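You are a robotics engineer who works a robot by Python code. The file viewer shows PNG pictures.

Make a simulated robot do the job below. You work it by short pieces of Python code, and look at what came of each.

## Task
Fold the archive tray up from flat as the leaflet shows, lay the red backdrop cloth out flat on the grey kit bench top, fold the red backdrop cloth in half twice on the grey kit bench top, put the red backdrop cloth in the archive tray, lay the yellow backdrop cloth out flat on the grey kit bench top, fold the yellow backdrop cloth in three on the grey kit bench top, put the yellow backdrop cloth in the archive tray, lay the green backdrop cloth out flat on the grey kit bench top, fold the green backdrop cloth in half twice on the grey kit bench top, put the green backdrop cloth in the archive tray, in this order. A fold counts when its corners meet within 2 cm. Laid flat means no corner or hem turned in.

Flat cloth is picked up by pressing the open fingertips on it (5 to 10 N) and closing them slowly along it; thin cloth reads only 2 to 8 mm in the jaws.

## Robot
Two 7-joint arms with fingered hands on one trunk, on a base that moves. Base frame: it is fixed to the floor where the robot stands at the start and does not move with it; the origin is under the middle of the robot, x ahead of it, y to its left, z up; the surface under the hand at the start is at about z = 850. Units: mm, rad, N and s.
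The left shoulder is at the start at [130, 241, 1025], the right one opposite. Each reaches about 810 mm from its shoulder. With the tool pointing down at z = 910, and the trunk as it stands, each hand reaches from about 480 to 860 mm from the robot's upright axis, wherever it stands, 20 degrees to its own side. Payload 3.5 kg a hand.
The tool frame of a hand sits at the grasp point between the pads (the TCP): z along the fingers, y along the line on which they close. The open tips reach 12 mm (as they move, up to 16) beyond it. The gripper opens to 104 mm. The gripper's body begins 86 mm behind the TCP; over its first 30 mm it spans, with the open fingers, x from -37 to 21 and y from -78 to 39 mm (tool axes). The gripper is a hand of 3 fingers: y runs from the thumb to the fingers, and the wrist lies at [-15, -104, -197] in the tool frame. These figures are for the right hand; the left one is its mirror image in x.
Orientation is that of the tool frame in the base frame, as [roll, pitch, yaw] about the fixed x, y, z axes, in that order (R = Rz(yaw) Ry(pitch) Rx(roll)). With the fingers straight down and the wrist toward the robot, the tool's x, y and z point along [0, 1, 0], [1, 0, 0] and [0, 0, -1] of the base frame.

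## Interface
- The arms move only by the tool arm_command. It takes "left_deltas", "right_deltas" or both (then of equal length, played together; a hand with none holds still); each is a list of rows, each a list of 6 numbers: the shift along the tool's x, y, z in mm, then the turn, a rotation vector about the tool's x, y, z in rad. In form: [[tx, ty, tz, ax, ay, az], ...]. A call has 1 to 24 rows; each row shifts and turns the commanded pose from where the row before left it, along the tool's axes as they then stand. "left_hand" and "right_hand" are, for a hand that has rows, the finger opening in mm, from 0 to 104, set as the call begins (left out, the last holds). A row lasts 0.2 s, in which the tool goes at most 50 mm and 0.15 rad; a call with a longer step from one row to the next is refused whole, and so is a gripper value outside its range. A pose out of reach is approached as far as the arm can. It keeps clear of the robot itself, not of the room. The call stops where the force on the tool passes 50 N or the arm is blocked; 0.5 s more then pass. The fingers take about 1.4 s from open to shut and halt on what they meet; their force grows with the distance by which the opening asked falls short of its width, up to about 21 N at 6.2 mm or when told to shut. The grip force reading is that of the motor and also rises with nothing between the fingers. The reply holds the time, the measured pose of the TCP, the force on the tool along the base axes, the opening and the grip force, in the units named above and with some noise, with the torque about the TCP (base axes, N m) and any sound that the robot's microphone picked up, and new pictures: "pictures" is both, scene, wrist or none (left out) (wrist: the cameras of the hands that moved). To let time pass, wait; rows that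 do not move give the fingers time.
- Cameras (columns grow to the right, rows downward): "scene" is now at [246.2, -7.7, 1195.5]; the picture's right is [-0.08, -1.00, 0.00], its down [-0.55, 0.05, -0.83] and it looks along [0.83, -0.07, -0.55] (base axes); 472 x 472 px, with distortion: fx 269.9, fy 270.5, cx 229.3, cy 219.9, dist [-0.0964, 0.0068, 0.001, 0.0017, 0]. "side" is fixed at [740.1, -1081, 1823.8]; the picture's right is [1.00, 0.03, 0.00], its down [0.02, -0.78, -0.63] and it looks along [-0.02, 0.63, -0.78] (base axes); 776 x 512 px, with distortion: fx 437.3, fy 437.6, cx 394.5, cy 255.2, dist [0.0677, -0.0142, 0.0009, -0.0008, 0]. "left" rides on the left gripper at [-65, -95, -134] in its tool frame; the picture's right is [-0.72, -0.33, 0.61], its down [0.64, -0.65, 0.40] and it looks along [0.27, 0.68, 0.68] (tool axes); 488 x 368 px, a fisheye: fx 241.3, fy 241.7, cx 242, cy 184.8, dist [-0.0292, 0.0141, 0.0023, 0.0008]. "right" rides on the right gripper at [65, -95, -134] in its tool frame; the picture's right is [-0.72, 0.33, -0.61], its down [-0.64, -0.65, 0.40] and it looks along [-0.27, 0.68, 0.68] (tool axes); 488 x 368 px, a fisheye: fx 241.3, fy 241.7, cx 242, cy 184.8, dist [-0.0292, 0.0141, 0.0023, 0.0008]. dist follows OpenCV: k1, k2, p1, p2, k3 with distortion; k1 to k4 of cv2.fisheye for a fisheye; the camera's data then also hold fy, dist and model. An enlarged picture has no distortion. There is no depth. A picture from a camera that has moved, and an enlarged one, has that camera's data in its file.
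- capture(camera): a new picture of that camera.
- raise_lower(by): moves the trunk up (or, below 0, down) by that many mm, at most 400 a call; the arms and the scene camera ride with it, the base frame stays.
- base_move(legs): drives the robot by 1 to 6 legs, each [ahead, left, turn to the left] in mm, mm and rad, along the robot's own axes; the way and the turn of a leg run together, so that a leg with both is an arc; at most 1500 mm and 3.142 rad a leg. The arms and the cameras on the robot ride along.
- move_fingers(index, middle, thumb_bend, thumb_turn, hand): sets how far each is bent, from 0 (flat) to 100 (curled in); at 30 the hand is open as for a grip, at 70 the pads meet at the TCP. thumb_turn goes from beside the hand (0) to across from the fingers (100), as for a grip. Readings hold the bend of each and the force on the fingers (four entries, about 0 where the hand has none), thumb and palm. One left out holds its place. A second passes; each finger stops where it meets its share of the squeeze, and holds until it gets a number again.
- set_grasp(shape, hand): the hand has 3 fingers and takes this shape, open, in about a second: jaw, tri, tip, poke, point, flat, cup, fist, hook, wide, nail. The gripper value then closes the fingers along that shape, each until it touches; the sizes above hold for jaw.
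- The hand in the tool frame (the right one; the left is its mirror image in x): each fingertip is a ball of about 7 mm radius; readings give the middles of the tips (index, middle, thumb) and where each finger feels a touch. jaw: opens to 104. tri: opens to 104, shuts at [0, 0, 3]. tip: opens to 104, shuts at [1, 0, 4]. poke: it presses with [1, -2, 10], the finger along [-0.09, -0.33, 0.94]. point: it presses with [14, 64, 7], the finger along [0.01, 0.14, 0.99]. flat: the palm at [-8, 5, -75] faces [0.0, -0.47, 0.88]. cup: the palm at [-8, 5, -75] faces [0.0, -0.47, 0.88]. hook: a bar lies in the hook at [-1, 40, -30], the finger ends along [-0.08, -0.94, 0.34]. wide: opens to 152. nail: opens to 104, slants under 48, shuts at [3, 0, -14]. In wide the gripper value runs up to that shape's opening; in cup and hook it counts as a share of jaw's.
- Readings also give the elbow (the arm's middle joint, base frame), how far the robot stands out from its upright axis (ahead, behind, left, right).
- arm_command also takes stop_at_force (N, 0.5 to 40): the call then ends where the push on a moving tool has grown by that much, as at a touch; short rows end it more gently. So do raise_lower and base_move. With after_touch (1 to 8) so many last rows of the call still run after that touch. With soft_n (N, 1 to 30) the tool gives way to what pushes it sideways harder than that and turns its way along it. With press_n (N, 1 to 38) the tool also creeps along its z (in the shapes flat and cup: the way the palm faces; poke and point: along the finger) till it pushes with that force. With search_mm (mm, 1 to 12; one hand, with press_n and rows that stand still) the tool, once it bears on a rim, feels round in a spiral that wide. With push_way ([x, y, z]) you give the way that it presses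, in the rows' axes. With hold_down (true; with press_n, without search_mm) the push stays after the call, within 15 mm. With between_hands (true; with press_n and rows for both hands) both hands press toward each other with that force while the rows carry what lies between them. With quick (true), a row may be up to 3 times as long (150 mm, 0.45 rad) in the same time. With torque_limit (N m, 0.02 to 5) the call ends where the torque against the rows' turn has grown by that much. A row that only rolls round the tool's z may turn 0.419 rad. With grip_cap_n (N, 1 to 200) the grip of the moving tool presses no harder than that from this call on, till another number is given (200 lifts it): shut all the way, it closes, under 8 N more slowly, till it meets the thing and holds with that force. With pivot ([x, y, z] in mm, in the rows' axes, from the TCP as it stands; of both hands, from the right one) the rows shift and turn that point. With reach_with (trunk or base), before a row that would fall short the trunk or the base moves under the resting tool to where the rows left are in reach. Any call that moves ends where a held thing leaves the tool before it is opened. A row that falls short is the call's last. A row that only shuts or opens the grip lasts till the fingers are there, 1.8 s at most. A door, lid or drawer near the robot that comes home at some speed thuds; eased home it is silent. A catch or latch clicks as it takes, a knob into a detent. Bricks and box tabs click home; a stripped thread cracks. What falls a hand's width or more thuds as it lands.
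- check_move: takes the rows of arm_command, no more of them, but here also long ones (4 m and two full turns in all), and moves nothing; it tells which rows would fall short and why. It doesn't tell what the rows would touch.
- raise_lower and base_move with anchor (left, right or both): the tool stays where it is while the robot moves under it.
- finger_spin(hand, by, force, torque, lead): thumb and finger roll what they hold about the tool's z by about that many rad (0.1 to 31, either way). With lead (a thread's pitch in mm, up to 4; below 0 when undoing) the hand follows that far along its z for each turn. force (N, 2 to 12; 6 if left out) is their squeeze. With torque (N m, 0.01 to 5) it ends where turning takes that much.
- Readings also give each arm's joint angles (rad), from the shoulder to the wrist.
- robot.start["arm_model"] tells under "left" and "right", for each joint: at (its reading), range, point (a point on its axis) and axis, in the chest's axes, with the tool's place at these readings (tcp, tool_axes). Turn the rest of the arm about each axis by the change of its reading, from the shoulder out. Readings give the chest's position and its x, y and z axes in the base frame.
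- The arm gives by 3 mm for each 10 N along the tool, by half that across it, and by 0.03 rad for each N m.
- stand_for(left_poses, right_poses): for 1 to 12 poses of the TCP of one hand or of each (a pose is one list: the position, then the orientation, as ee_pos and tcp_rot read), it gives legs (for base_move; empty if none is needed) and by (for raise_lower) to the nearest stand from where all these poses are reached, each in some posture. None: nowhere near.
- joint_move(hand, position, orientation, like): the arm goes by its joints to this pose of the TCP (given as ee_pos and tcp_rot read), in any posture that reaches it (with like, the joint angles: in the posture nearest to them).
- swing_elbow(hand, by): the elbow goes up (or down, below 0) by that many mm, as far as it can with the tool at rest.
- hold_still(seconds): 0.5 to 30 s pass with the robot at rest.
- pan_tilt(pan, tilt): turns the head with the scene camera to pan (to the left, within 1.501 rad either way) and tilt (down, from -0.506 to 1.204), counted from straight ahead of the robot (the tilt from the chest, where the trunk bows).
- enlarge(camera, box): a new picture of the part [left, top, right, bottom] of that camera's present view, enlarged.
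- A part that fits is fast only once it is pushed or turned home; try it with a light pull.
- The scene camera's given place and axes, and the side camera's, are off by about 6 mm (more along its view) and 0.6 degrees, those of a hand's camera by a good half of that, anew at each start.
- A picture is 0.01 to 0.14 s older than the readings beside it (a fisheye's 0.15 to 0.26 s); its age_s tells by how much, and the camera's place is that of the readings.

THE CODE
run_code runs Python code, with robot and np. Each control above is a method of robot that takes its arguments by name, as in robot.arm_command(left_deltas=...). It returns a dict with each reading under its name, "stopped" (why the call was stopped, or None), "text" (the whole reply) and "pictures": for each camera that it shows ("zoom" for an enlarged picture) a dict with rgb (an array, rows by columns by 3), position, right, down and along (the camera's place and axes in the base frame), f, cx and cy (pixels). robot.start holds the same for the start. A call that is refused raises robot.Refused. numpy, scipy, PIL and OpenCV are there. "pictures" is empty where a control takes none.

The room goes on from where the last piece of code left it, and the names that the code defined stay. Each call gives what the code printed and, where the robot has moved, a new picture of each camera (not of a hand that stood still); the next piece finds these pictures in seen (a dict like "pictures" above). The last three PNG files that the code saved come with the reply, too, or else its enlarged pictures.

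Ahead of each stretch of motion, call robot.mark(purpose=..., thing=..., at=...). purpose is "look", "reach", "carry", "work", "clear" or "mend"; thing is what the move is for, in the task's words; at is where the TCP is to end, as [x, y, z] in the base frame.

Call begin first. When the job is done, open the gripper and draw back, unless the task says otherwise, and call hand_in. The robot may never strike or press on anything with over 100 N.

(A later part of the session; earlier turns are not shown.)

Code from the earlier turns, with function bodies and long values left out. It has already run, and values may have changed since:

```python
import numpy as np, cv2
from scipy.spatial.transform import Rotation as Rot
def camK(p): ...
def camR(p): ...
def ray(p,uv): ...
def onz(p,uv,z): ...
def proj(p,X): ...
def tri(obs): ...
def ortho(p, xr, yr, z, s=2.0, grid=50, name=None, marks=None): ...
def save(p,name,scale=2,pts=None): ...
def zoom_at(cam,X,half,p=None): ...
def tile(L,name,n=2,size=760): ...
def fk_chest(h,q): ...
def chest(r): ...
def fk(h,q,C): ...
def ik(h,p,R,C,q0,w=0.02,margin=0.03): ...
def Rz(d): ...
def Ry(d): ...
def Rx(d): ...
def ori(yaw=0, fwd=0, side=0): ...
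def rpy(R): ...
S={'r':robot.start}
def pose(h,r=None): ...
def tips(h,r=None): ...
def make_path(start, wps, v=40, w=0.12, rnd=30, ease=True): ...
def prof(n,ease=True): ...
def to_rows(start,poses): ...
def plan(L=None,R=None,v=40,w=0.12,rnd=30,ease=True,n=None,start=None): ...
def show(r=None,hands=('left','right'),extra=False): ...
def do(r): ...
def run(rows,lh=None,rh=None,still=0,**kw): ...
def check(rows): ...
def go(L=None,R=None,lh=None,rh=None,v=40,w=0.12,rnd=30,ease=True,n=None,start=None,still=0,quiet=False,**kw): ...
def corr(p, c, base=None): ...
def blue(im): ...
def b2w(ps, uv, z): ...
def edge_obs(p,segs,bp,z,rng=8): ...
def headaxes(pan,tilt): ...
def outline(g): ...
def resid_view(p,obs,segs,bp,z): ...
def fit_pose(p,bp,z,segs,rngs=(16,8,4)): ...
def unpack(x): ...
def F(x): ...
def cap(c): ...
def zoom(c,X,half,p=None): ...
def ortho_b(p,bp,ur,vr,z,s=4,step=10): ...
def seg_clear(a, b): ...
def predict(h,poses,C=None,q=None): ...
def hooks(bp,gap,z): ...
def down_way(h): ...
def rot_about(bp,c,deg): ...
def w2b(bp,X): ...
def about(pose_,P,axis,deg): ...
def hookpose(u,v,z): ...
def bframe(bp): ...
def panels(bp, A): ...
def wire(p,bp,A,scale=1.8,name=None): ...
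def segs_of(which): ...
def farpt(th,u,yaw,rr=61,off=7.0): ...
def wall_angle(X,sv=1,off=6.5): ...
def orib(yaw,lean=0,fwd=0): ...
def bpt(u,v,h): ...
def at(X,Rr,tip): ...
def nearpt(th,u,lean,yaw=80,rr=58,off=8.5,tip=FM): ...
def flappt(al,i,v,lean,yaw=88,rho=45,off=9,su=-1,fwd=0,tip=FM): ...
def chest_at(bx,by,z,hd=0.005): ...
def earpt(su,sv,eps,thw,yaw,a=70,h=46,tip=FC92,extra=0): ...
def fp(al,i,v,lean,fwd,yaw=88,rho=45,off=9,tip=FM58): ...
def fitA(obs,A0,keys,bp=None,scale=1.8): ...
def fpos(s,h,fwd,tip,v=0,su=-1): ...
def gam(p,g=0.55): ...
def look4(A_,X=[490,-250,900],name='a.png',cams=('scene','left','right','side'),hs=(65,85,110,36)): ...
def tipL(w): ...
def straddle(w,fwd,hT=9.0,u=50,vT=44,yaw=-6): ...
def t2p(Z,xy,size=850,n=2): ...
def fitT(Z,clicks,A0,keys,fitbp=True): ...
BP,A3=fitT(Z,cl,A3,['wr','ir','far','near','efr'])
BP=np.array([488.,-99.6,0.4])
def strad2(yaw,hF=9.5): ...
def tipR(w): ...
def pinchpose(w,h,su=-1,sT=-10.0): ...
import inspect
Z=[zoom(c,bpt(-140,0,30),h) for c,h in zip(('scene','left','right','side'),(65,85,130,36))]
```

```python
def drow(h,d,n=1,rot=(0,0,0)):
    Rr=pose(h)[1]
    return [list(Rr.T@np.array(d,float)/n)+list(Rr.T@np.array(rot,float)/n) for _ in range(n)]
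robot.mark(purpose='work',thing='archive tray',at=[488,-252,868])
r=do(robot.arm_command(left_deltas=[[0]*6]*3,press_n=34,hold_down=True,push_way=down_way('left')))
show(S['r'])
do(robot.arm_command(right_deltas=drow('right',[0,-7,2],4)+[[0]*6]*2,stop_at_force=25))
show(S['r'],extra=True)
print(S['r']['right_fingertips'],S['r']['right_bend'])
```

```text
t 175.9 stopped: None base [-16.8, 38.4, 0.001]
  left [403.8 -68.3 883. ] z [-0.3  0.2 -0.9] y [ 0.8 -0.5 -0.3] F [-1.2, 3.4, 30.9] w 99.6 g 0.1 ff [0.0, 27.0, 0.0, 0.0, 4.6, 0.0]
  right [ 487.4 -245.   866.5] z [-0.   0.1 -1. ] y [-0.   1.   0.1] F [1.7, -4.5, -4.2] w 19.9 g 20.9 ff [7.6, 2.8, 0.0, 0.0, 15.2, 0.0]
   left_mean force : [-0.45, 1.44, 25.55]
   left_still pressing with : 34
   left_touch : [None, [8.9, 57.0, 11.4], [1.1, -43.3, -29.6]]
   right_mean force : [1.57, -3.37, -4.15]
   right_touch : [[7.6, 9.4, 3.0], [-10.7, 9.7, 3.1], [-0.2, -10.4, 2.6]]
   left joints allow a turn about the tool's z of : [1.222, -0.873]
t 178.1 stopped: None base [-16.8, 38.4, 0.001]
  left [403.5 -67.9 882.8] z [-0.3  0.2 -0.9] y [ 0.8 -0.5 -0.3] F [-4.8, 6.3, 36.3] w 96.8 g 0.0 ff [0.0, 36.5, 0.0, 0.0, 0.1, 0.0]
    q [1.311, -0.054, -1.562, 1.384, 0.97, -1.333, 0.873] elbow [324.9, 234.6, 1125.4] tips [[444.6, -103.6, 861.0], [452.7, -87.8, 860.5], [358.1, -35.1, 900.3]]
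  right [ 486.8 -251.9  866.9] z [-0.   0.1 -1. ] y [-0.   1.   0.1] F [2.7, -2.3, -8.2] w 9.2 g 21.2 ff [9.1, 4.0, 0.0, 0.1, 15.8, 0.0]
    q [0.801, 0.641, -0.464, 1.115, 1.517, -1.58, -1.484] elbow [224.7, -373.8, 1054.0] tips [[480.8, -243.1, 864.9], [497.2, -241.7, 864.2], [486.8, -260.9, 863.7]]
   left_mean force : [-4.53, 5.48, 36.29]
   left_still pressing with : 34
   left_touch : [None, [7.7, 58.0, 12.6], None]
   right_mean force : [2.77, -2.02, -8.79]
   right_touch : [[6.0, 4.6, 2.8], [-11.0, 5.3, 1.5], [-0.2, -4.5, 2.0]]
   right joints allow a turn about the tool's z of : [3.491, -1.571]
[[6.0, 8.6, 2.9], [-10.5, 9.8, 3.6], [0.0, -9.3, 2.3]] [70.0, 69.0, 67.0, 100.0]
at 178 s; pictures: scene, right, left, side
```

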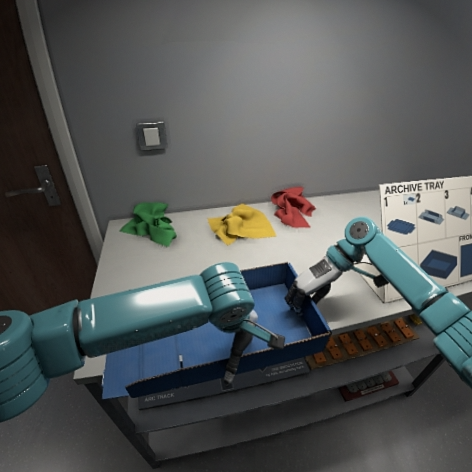

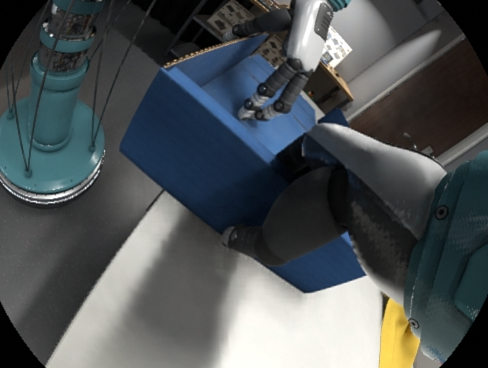

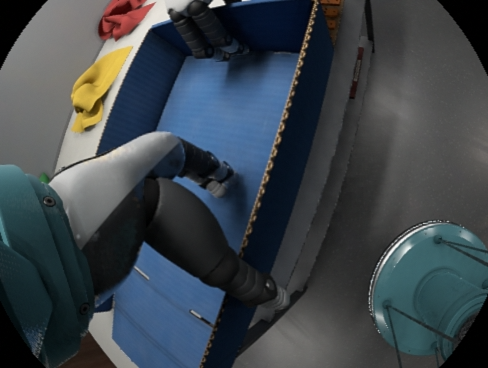

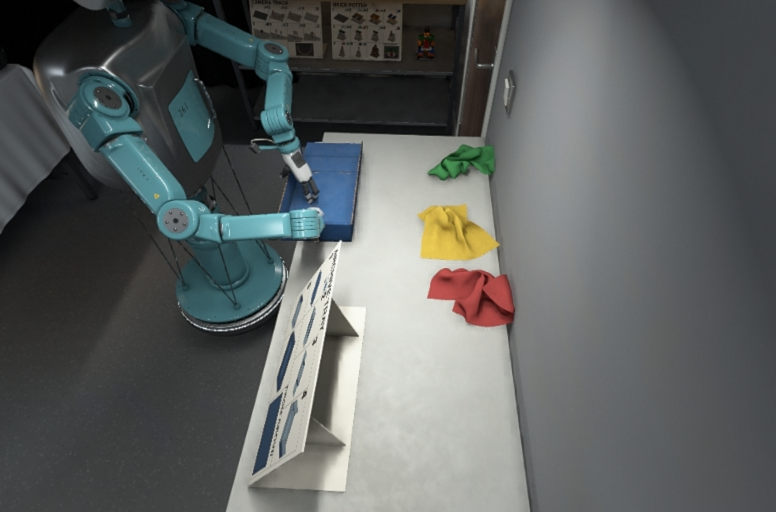

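```python
print(r['text']);print(S['r']['text'])
Z=[zoom(c,X,h) for c,X,h in zip(('scene','left','left','right'),(bpt(-147,-60,40),bpt(-147,-55,5),bpt(-147,-70,70),bpt(-150,-90,72)),(40,32,32,32))]
tile([gam(z,0.55) for z in Z],'a.png',2,850)
```

```text
t: 175.9
left_ee_pos: [403.8, -68.3, 883.0]
left_tcp_rot: [-2.799, -0.002, 0.969]
left_contact_force: [-1.2, 3.4, 30.9]
left_mean force: [-0.45, 1.44, 25.55]
left_still pressing with: 34
left_wrist_torque: [-0.47, -1.24, 0.12]
left_width: 99.6
left_grasp_force: 0.1
left_shape: jaw
left_bend: [30.0, 33.0, 15.0, 97.0]
left_finger forces: [0.0, 27.0, 0.0, 0.0, 4.6, 0.0]
left_fingertips: [[-6.5, 58.2, 2.6], [11.7, 56.0, 2.8], [0.2, -62.8, -0.9]]
left_touch: [-, [8.9, 57.0, 11.4], [1.1, -43.3, -29.6]]
left_joint angles: [1.311, -0.058, -1.56, 1.374, 0.979, -1.332, 0.86]
left_elbow: [323.8, 231.2, 1125.6]
right_ee_pos: [487.4, -245.0, 866.5]
right_tcp_rot: [3.047, -0.004, -3.138]
right_contact_force: [1.7, -4.5, -4.2]
right_mean force: [1.57, -3.37, -4.15]
right_wrist_torque: [-0.04, 0.0, -0.04]
right_width: 19.9
right_grasp_force: 20.9
right_shape: jaw
right_bend: [65.0, 65.0, 63.0, 100.0]
right_finger forces: [7.6, 2.8, 0.0, 0.0, 15.2, 0.0]
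right_fingertips: [[6.8, 15.0, 3.4], [-11.0, 15.8, 1.7], [0.0, -15.0, 2.5]]
right_touch: [[7.6, 9.4, 3.0], [-10.7, 9.7, 3.1], [-0.2, -10.4, 2.6]]
right_joint angles: [0.799, 0.634, -0.468, 1.129, 1.511, -1.571, -1.468]
right_elbow: [227.9, -370.0, 1054.2]
left joints allow a turn about the tool's z of: [1.222, -0.873]
trunk travel left (down, up): [-328.0, 426.0]
robot x, y, heading: [-16.8, 38.4, 0.001]
stands out: [555.0, 240.0, 296.0, 482.0]
chest position: [21.8, 36.8, 1234.1]
chest axes: [[0.9945, 0.0034, -0.1048], [-0.0034, 1.0, -0.0002], [0.1048, 0.0006, 0.9945]]
head pan, tilt: [-0.248, 0.6]
t: 178.1
left_ee_pos: [403.5, -67.9, 882.8]
left_tcp_rot: [-2.803, -0.008, 0.972]
left_contact_force: [-4.8, 6.3, 36.3]
left_mean force: [-4.53, 5.48, 36.29]
left_still pressing with: 34
left_wrist_torque: [-0.58, -1.54, 0.19]
left_width: 96.8
left_grasp_force: 0.0
left_shape: jaw
left_bend: [30.0, 32.0, 35.0, 98.0]
left_finger forces: [0.0, 36.5, 0.0, 0.0, 0.1, 0.0]
left_fingertips: [[-6.5, 58.2, 2.6], [11.1, 56.4, 3.9], [1.7, -58.6, 2.1]]
left_touch: [-, [7.7, 58.0, 12.6], -]
left_joint angles: [1.311, -0.054, -1.562, 1.384, 0.97, -1.333, 0.873]
left_elbow: [324.9, 234.6, 1125.4]
right_ee_pos: [486.8, -251.9, 866.9]
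right_tcp_rot: [3.044, -0.004, -3.137]
right_contact_force: [2.7, -2.3, -8.2]
right_mean force: [2.77, -2.02, -8.79]
right_wrist_torque: [-0.03, 0.0, -0.03]
right_width: 9.2
right_grasp_force: 21.2
right_shape: jaw
right_bend: [70.0, 69.0, 67.0, 100.0]
right_finger forces: [9.1, 4.0, 0.0, 0.1, 15.8, 0.0]
right_fingertips: [[6.0, 8.6, 2.9], [-10.5, 9.8, 3.6], [0.0, -9.3, 2.3]]
right_touch: [[6.0, 4.6, 2.8], [-11.0, 5.3, 1.5], [-0.2, -4.5, 2.0]]
right_joint angles: [0.801, 0.641, -0.464, 1.115, 1.517, -1.58, -1.484]
right_elbow: [224.7, -373.8, 1054.0]
right joints allow a turn about the tool's z of: [3.491, -1.571]
trunk travel left (down, up): [-328.0, 426.0]
robot x, y, heading: [-16.8, 38.4, 0.001]
stands out: [554.0, 240.0, 297.0, 484.0]
chest position: [21.4, 37.2, 1234.1]
chest axes: [[0.9945, 0.0033, -0.1046], [-0.0034, 1.0, -0.0006], [0.1046, 0.001, 0.9945]]
head pan, tilt: [-0.248, 0.6]
at 178 s; pictures: a.png
```

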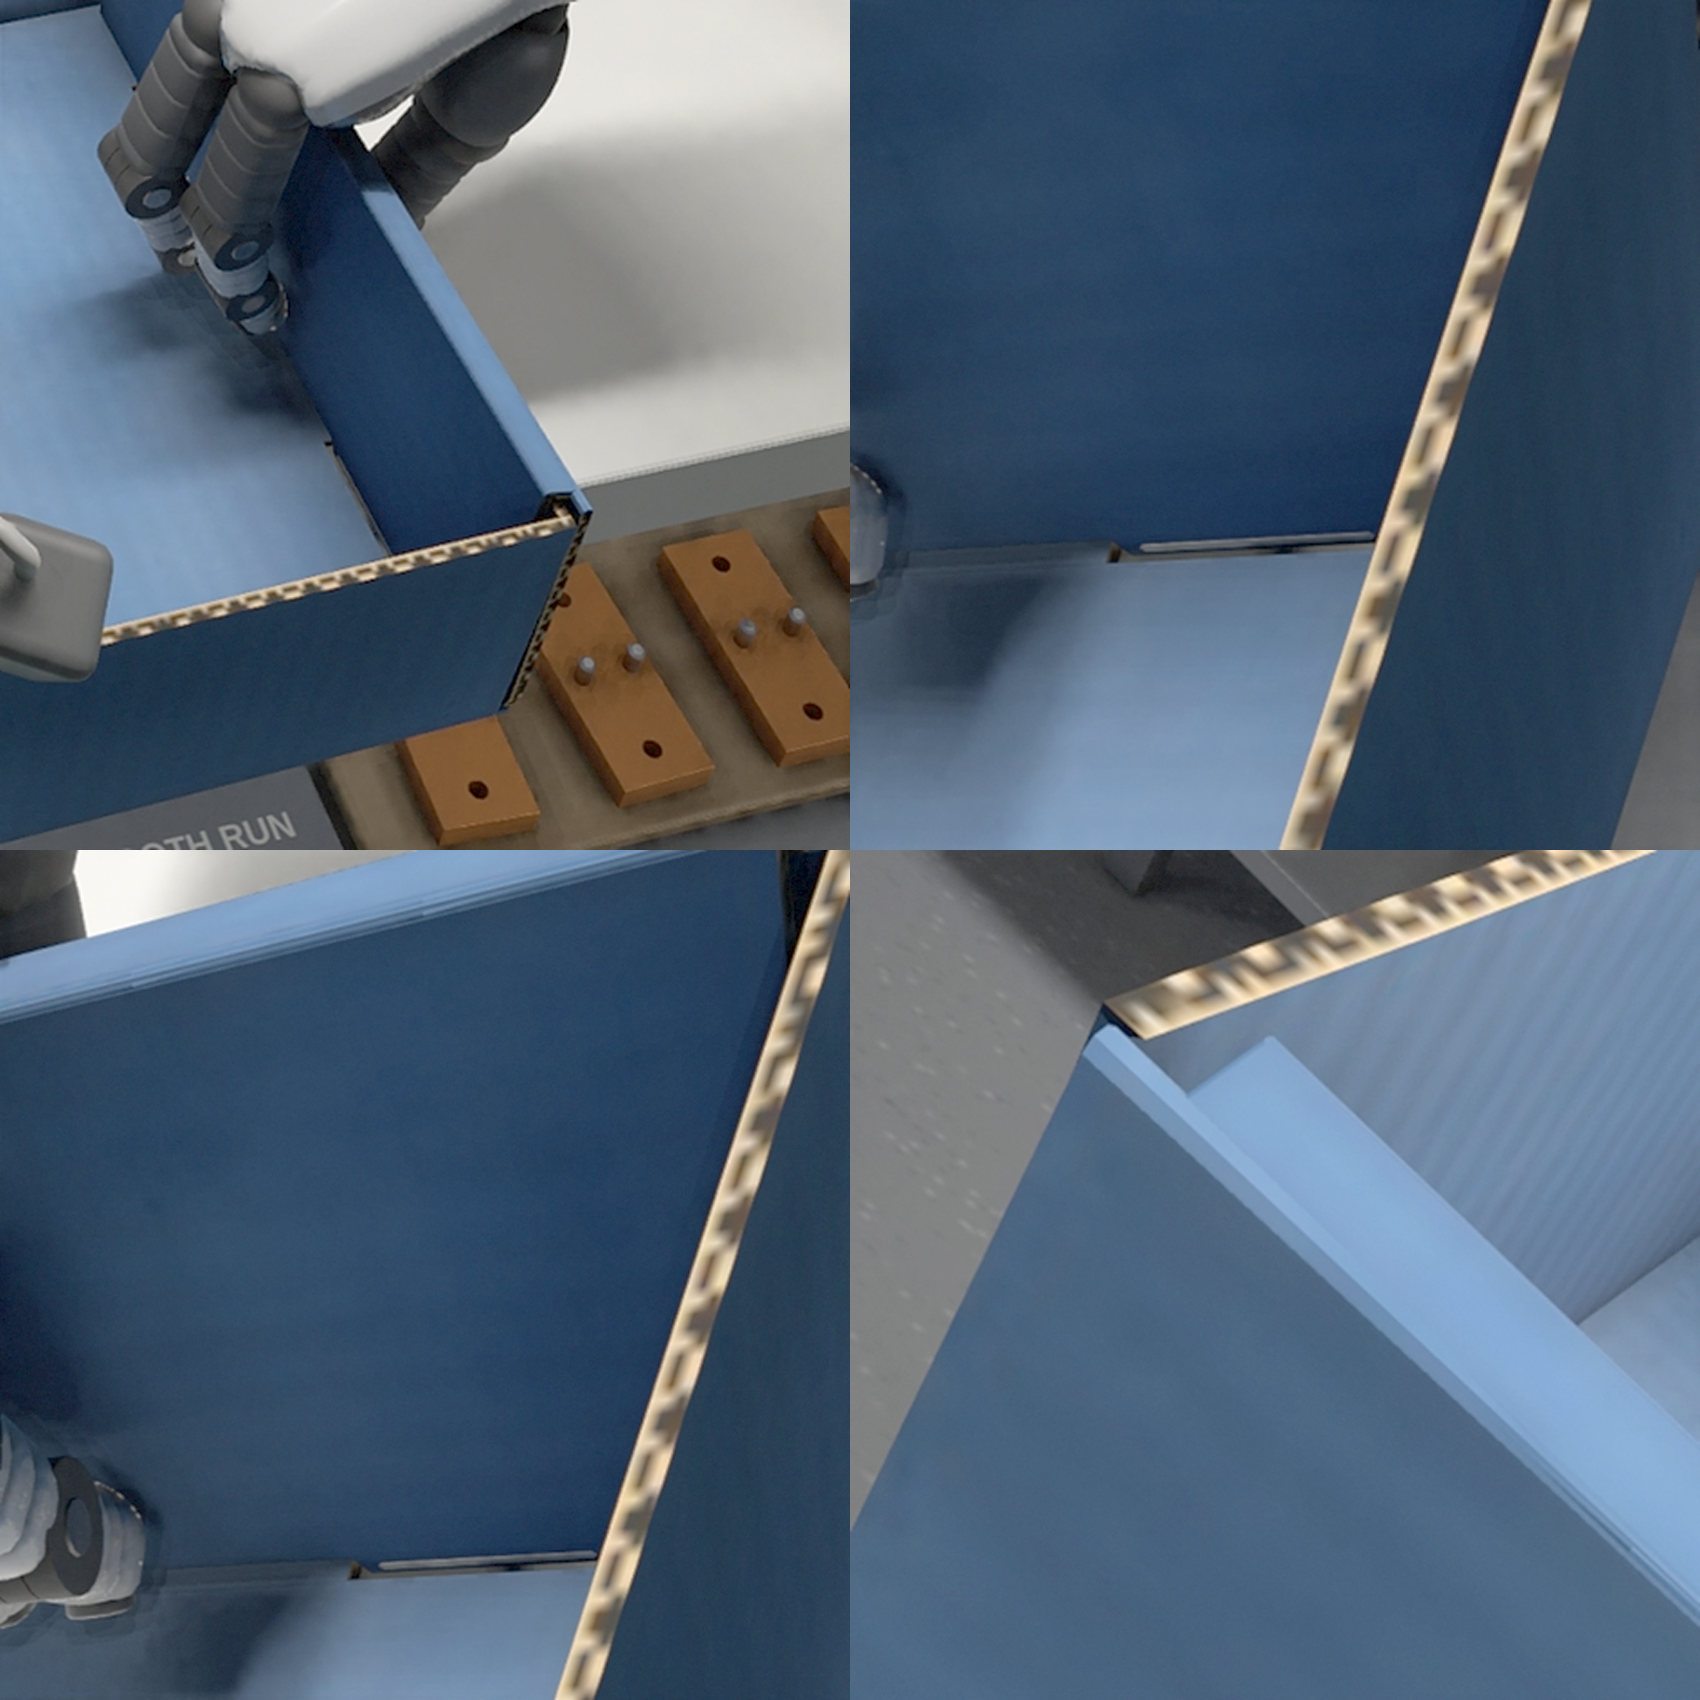

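```python
robot.mark(purpose='work',thing='archive tray',at=[487,-252,863])
do(robot.arm_command(right_deltas=drow('right',[0.5,0,-6.5],4,rot=(-np.radians(8),0,0))+[[0]*6]*2))
show(S['r'],extra=True)
print([l for l in S['r']['text'].split('\n') if 'ound' in l or 'click' in l])
Z=[zoom(c,X,h) for c,X,h in zip(('scene','left'),(bpt(-147,-60,40),bpt(-147,-55,5)),(40,32))]
tile([gam(z,0.55) for z in Z],'a.png',2,850)
```

```text
t 179.8 stopped: None base [-16.7, 38.4, 0.001]
  left [403.4 -67.  883. ] z [-0.3  0.2 -0.9] y [ 0.8 -0.5 -0.3] F [-5.8, 7.3, 36.3] w 102.5 g 0.0 ff [0.0, 36.0, 0.0, 0.0, 0.1, 0.1]
    q [1.311, -0.054, -1.562, 1.384, 0.97, -1.335, 0.873] elbow [324.9, 234.6, 1125.4] tips [[444.4, -102.7, 861.1], [453.6, -87.9, 861.2], [355.7, -34.9, 901.4]]
  right [ 487.9 -250.7  865.8] z [ 0. -0. -1.] y [-0.  1. -0.] F [2.5, -1.5, 2.9] w 9.4 g 21.5 ff [11.4, 5.5, 0.0, 0.0, 18.1, 0.0]
    q [0.813, 0.648, -0.52, 1.206, 1.415, -1.562, -1.389] elbow [223.6, -371.1, 1058.0] tips [[481.9, -242.2, 862.6], [497.9, -240.8, 863.6], [488.0, -260.1, 863.8]]
   left_mean force : [-6.6, 6.38, 35.86]
   left_still pressing with : 34
   left_touch : [None, [8.5, 59.6, 10.0], None]
   right_mean force : [2.03, -0.64, 2.07]
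   right_touch : [[7.4, 4.5, 2.5], [-10.3, 4.4, 2.6], [0.2, -5.5, 1.7]]
   right joints allow a turn about the tool's z of : [3.491, -1.745]
[]
at 180 s; pictures: scene, right, side, a.png
```

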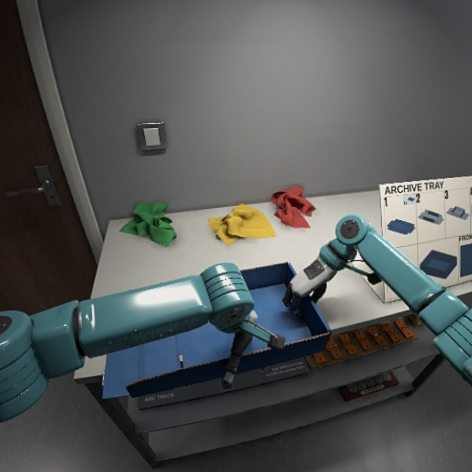

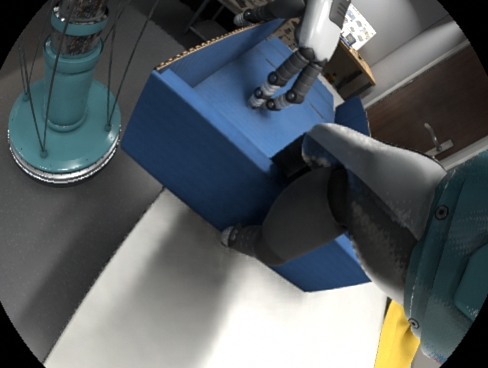

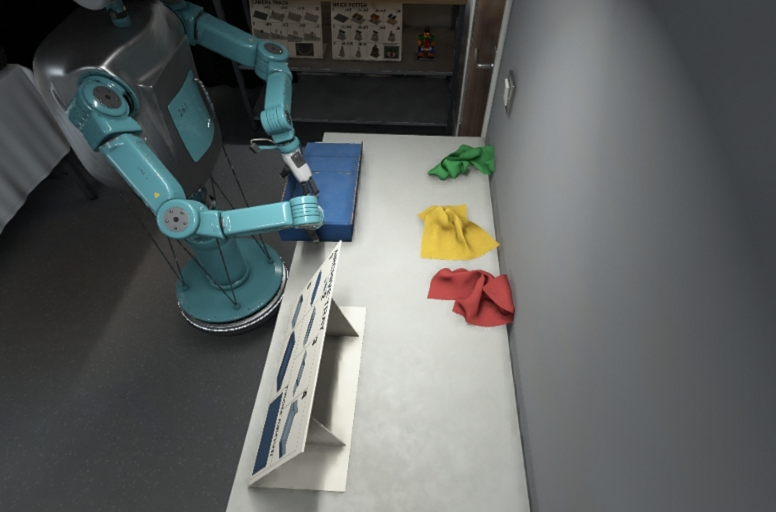

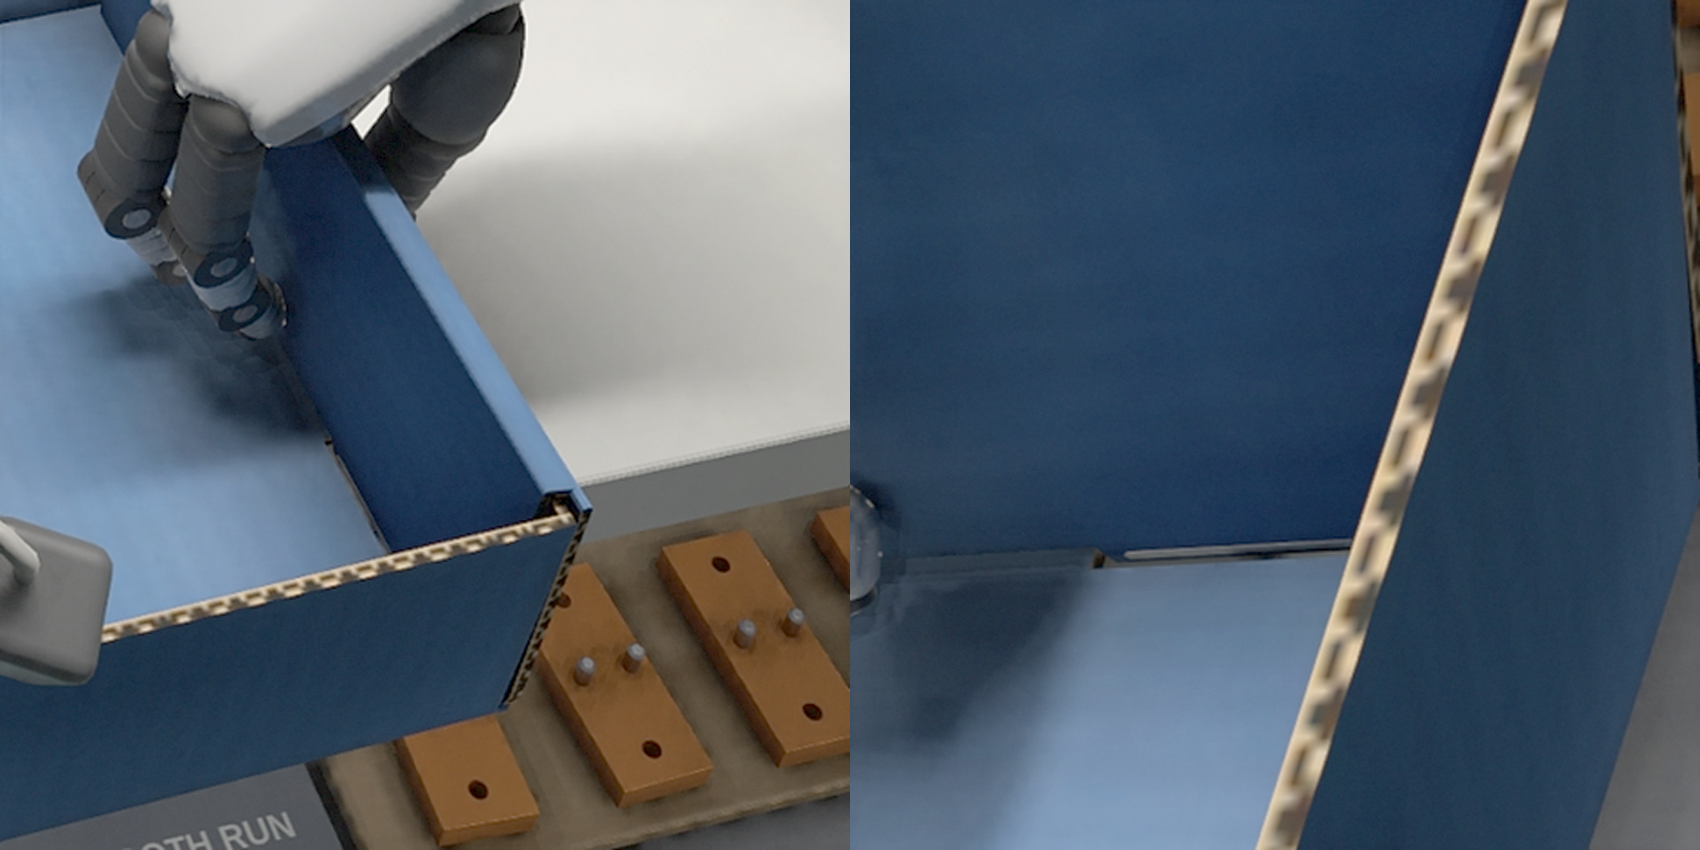

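```python
IDXL=np.array([-6.3,58.5,3.0])
Rr=ori(-55,12)
Pp=np.array([546,-248.3,929+7])
hov=at(Pp+[0,0,8],Rr,IDXL)
p0,R0=pose('left')
Rm=Rot.from_matrix([R0,Rr]).mean(weights=[.75,.25]).as_matrix()
W=[(p0+[0,0,72],Rm),(hov[0]+[-12,18,22],Rr),hov]
print(hov[0],hov[0]+Rr@np.array([0,-60,2]))
predict('left',W)
rows=plan(L=W,v=35)
print(check(rows))
print(type(rows),rows.keys() if isinstance(rows,dict) else len(rows))
```

```text
[ 518.  -197.3  934.8] [ 484.6 -149.6  920.3]
left [403.4 -67.  955. ] err 0.0 0.0 q [1.4, 0.04, -1.48, 1.61, 0.97, -1.36, 0.88] elbow [ 332.5  263.5 1152.8] wrist [ 367.3  -13.7 1169.2] leaflet 419
left [ 506.  -179.3  956.8] err 0.0 0.0 q [1.36, -0.17, -1.49, 1.08, 0.92, -0.73, 0.42] elbow [ 319.8  200.5 1145.1] wrist [ 436.2  -53.3 1128. ] leaflet 296
left [ 518.  -197.3  934.8] err 0.0 0.0 q [1.33, -0.29, -1.49, 0.85, 0.99, -0.65, 0.29] elbow [ 306.4  167.5 1139.8] wrist [ 448.2  -71.3 1106. ] leaflet 278
every row is in reach
left fingertips at the last pose, as now bent (base frame): [[545.0, -247.0, 916.0], [558.0, -237.0, 915.0], [483.0, -148.0, 898.0]]
<class 'dict'> dict_keys(['left'])
at 180 s; pictures: scene, side
```

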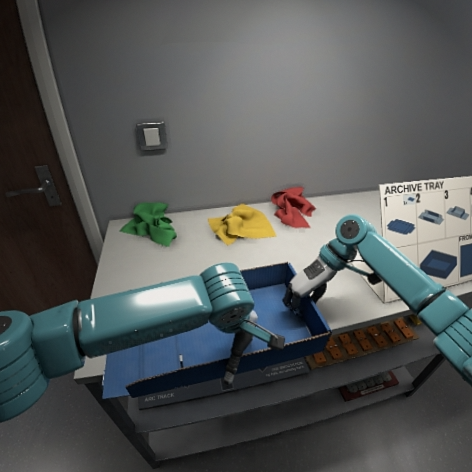

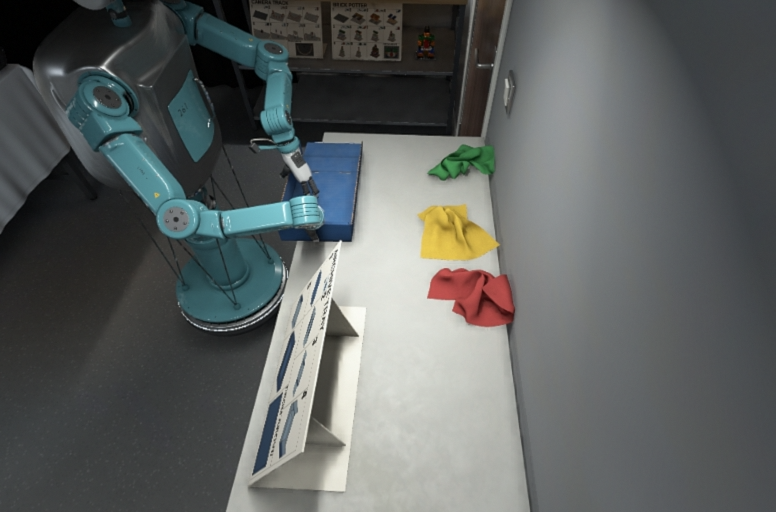

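```python
import re,ast
def _ctips(h,row):
    t=robot.check_move(**{h+'_deltas':[row]})['text']
    m=re.search(h+r' fingertips at the last pose[^\[]*(\[\[.*?\]\])',t)
    return np.array(ast.literal_eval(m.group(1)))
def cmdpose(h):
    T0=_ctips(h,[0]*6);A=[]
    for k in range(3):
        d=[0]*6;d[k]=-1000 if k==2 else 1000
        A.append((_ctips(h,d)-T0).mean(0)/d[k])
    U,_,Vt=np.linalg.svd(np.array(A).T);Rr=U@Vt
    ft=np.array([t for t in S['r'][h+'_fingertips']],float)
    return (T0-ft@Rr.T).mean(0),Rr
for h in ('left','right'):
    c=cmdpose(h);m=pose(h);print(h,c[0]-m[0],Rot.from_matrix(c[1]@m[1].T).as_rotvec())
cL=cmdpose('left')
rows=plan(L=W,v=35,start={'left':cL})
print(check(rows))
```

```text
left [ -3.    3.3 -15.6] [ 0.   0.1 -0. ]
right [ 0.1 -1.  -2.3] [-0.  0.  0.]
every row is in reach
left fingertips at the last pose, as now bent (base frame): [[546.0, -248.0, 944.0], [559.0, -237.0, 944.0], [485.0, -150.0, 921.0]]
at 180 s; pictures: scene, side
```

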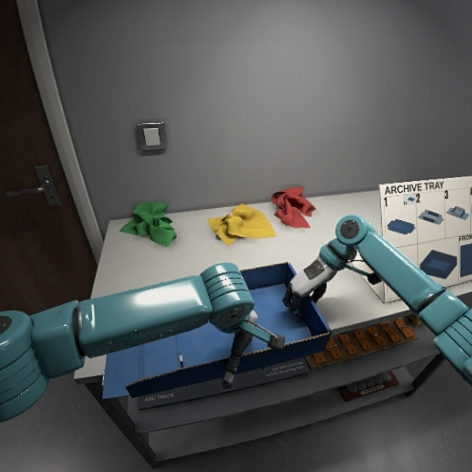

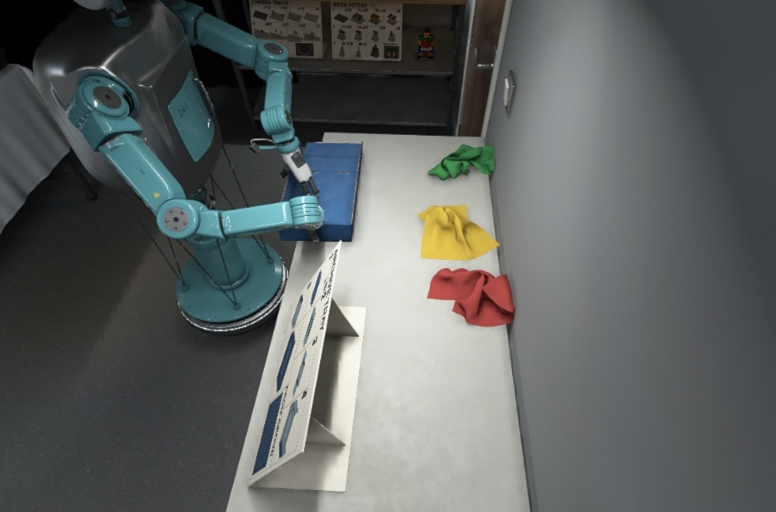

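```python
robot.mark(purpose='reach',thing='archive tray',at=hov[0].round().tolist())
run(rows)
show(S['r'],extra=True)
Z=[zoom(c,X,h) for c,X,h in zip(('scene','left'),([546,-248,929],[546,-248,929]),(40,45))]
tile([gam(z,0.55) for z in Z],'a.png',2,850)
```

```text
t 182.3 stopped: None base [-16.7, 38.4, 0.001]
  left [ 516.5 -198.6  934.5] z [ 0.1 -0.2 -1. ] y [ 0.6 -0.8  0.2] F [0.2, 0.7, -0.1] w 98.9 g 0.2 ff [0.0, 0.0, 0.1, 0.1, 0.0, 0.0]
    q [1.349, -0.272, -1.524, 0.883, 0.984, -0.646, 0.34] elbow [312.4, 170.1, 1141.8] tips [[544.1, -249.4, 944.1], [559.1, -240.4, 942.7], [482.6, -150.7, 920.1]]
  right [ 488.4 -251.   865.6] z [-0. -0. -1.] y [-0.  1. -0.] F [-1.0, -0.2, 4.6] w 8.7 g 20.8 ff [12.3, 6.4, 0.1, 0.0, 18.6, 0.1]
    q [0.812, 0.649, -0.52, 1.21, 1.417, -1.566, -1.388] elbow [227.1, -374.7, 1058.1] tips [[481.1, -242.5, 862.0], [500.2, -241.5, 863.7], [488.5, -260.4, 863.6]]
   right_touch : [[6.9, 4.7, 3.3], [-12.1, 5.0, 2.4], [0.3, -3.9, 2.3]]
   left joints allow a turn about the tool's z of : [0.0, -0.698]
at 182 s; pictures: scene, left, side, a.png
```

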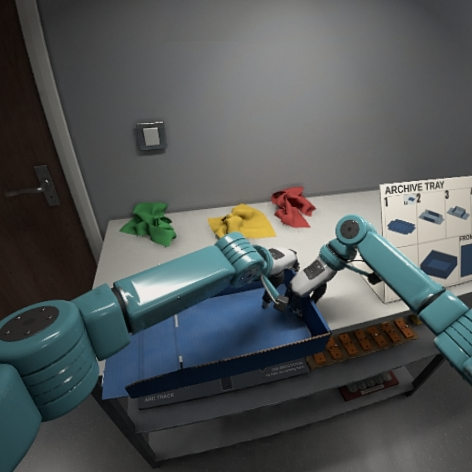

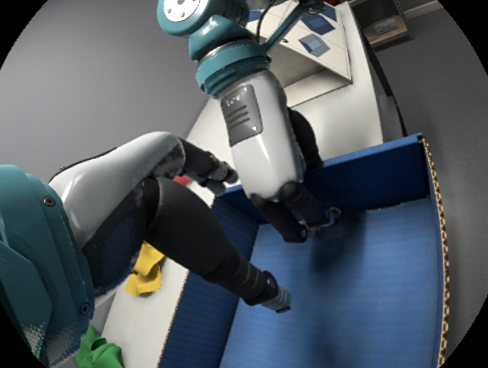

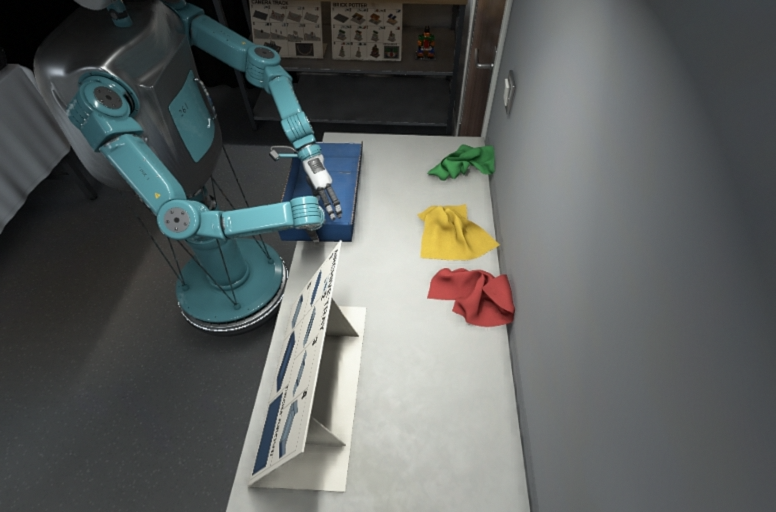

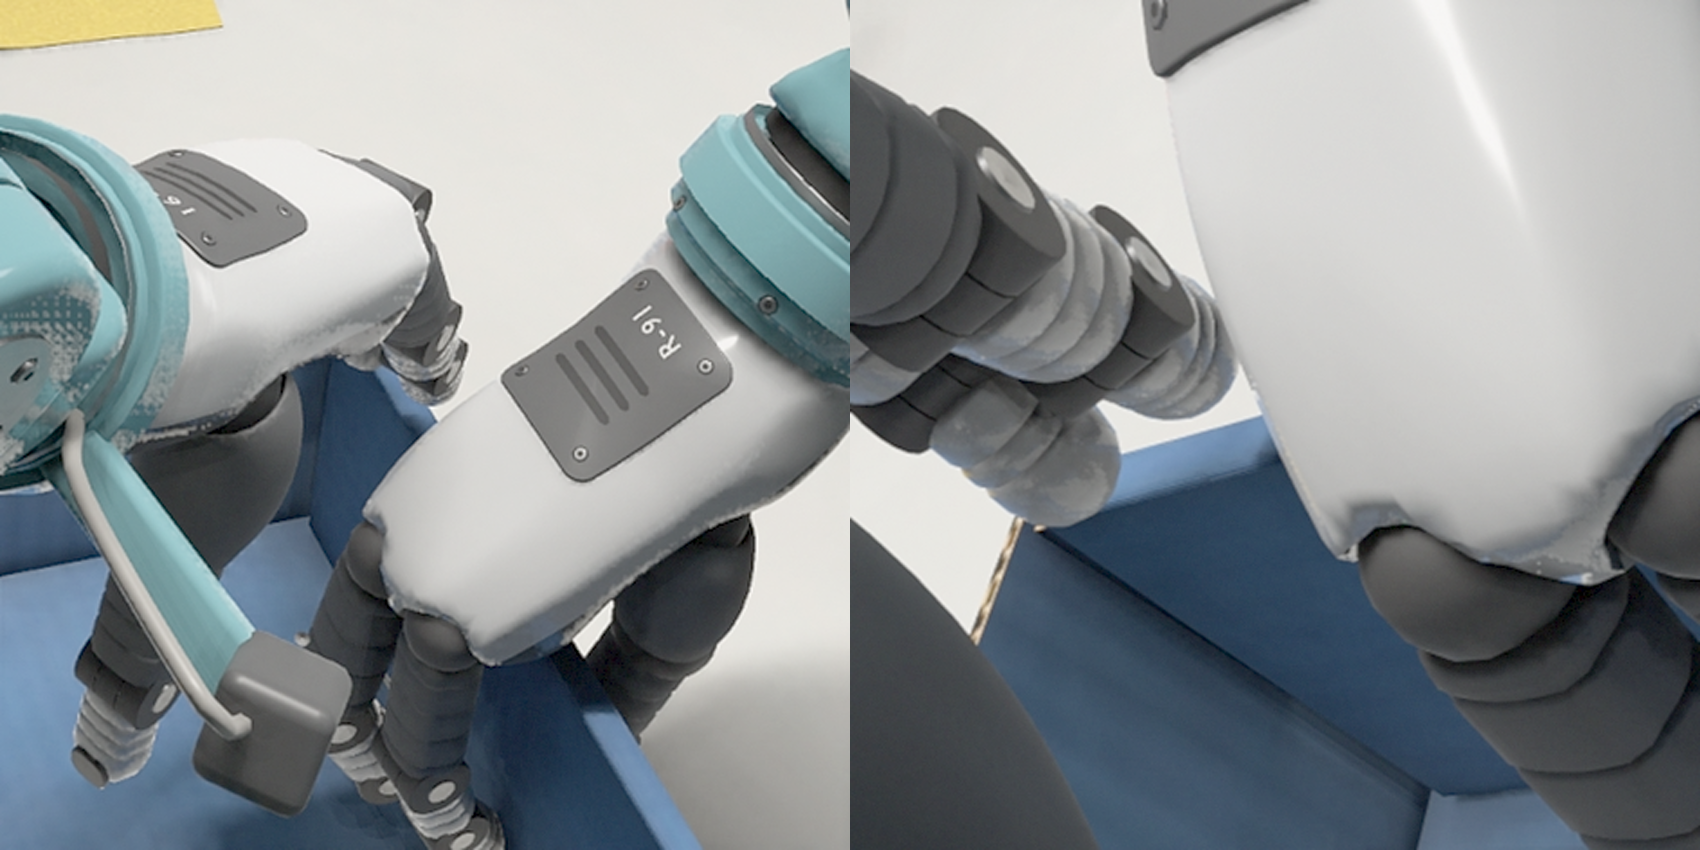

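```python
robot.mark(purpose='work',thing='archive tray',at=[517,-198,922])
do(robot.arm_command(left_deltas=drow('left',[0,1.0,-7],2)+drow('left',[0,0,-12],6),stop_at_force=20))
show(S['r'],extra=True)
def snd(r=None): 
    r=r or S['r'];print([l for l in r['text'].split('\n') if 'ound' in l or 'lick' in l or 'hear' in l])
snd()
Z=[zoom(c,X,h) for c,X,h in zip(('scene','left'),(bpt(-147,-60,40),bpt(-147,-55,5)),(40,32))]
tile([gam(z,0.55) for z in Z],'a.png',2,850)
```

```text
t 184.5 stopped: None base [-16.7, 38.4, 0.001]
  left [ 517.9 -197.9  919.9] z [ 0.1 -0.2 -1. ] y [ 0.6 -0.8  0.2] F [-1.0, 1.5, 7.2] w 99.0 g 0.1 ff [6.3, 0.1, 0.0, 0.0, 0.1, 0.0]
    q [1.312, -0.272, -1.532, 0.862, 0.956, -0.6, 0.337] elbow [306.9, 171.7, 1130.7] tips [[546.8, -250.3, 931.2], [560.6, -239.4, 929.0], [483.9, -150.4, 904.5]]
  right [ 488.4 -251.   865.4] z [-0. -0. -1.] y [-0.  1. -0.] F [-0.1, 0.2, 3.5] w 8.8 g 20.9 ff [11.9, 7.0, 0.0, 0.0, 19.2, 0.1]
    q [0.813, 0.648, -0.52, 1.206, 1.417, -1.564, -1.389] elbow [227.1, -374.7, 1058.1] tips [[481.1, -242.5, 861.8], [499.4, -241.7, 862.8], [488.5, -260.4, 863.4]]
   left_touch : [[-5.6, 59.2, 5.7], None, None]
   right_touch : [[7.1, 5.1, 2.4], [-10.8, 5.4, 2.2], [-0.3, -4.0, 2.0]]
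   left joints allow a turn about the tool's z of : [0.0, -0.698]
[]
at 184 s; pictures: scene, left, side, a.png
```

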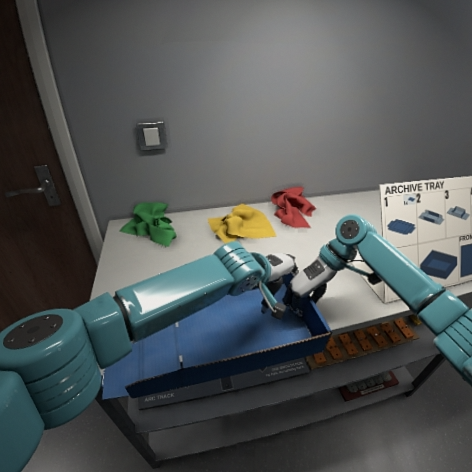

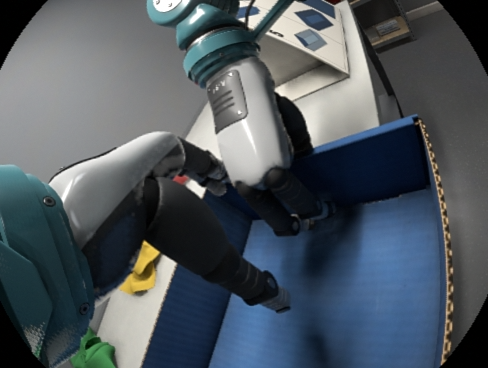

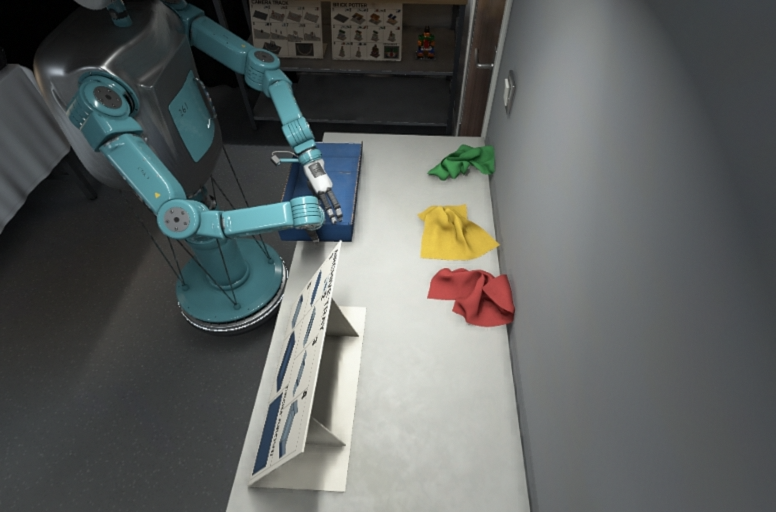

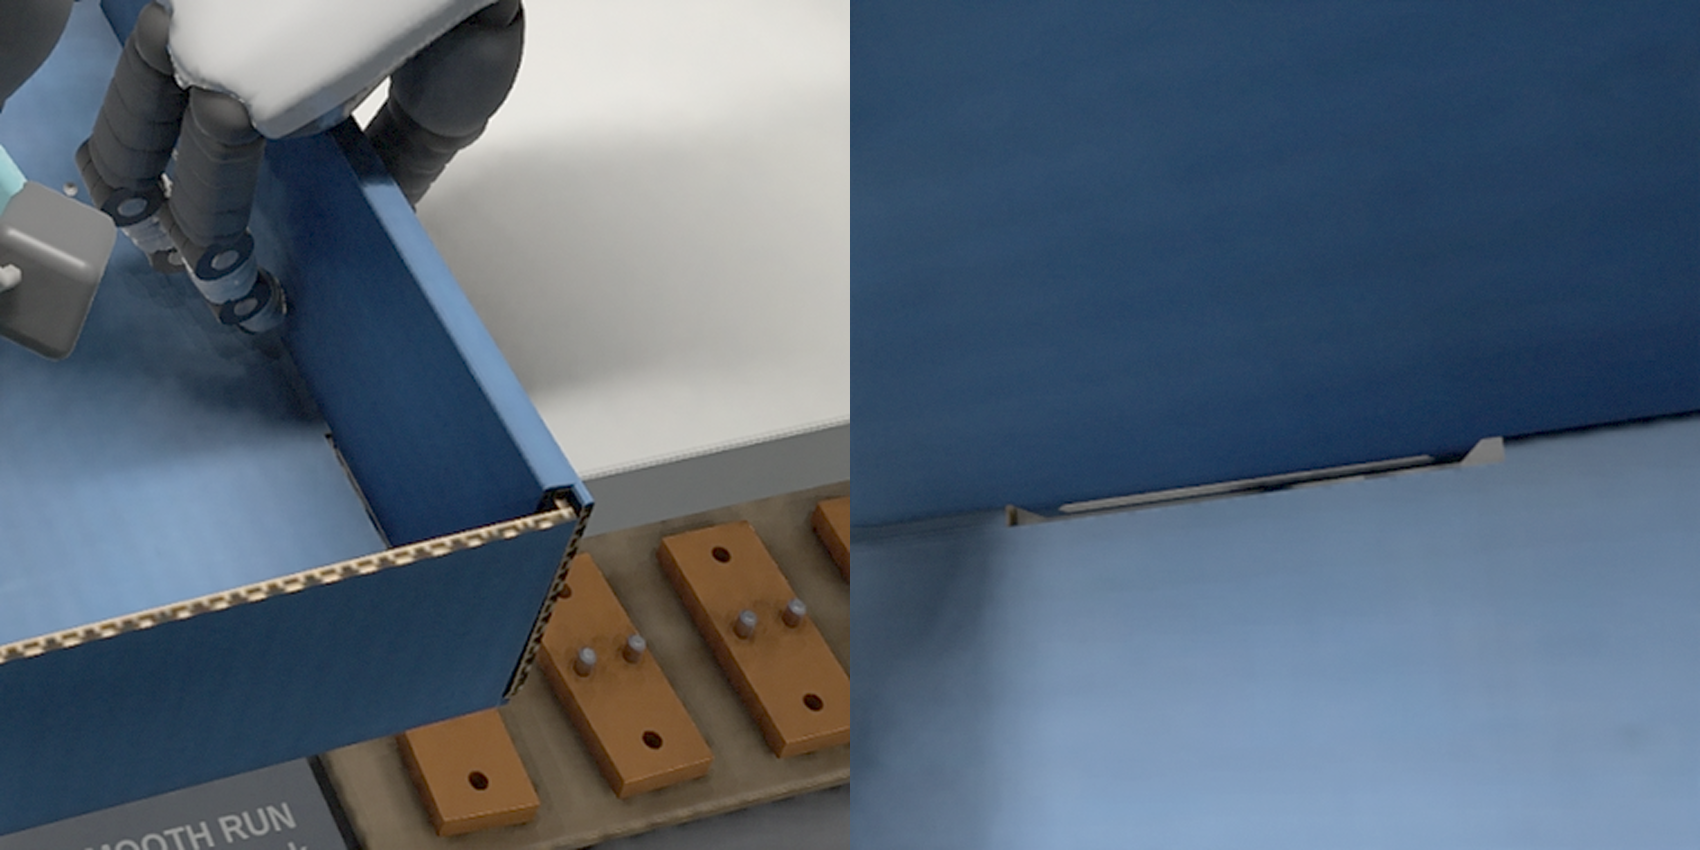

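```python
do(robot.arm_command(left_deltas=drow('left',[0,2.0,-10],5),stop_at_force=19))
show(S['r'],extra=True);snd()
Z=[zoom(c,X,h) for c,X,h in zip(('scene','left'),(bpt(-147,-60,40),bpt(-147,-55,5)),(40,32))]
tile([gam(z,0.55) for z in Z],'a.png',2,850)
```

```text
t 186.0 stopped: None base [-16.7, 38.4, 0.001]
  left [ 519.3 -199.5  916. ] z [ 0.1 -0.2 -1. ] y [ 0.6 -0.8  0.2] F [-2.2, 2.4, 16.7] w 96.8 g 0.1 ff [15.8, 0.9, 0.1, 0.0, 0.0, 0.0]
    q [1.295, -0.269, -1.531, 0.855, 0.949, -0.564, 0.326] elbow [307.0, 170.1, 1128.1] tips [[548.8, -252.4, 930.6], [561.6, -241.1, 926.5], [485.8, -152.1, 899.2]]
  right [ 488.3 -251.1  865.4] z [ 0. -0. -1.] y [-0.  1. -0.] F [1.4, -1.4, 3.2] w 8.8 g 20.8 ff [11.7, 6.9, 0.1, 0.0, 19.4, 0.0]
    q [0.813, 0.648, -0.52, 1.204, 1.415, -1.564, -1.391] elbow [227.1, -374.7, 1058.1] tips [[481.0, -242.6, 861.8], [499.3, -241.8, 862.8], [488.4, -260.5, 863.4]]
   left_touch : [[-6.2, 61.5, 5.4], [7.2, 63.5, 8.5], None]
   right_touch : [[6.1, 4.9, 3.4], [-11.4, 4.8, 1.7], [-0.5, -3.7, 2.2]]
   left joints allow a turn about the tool's z of : [0.0, -0.524]
   heard : click, click
['heard: click, click']
at 187 s; pictures: scene, left, side, a.png
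```

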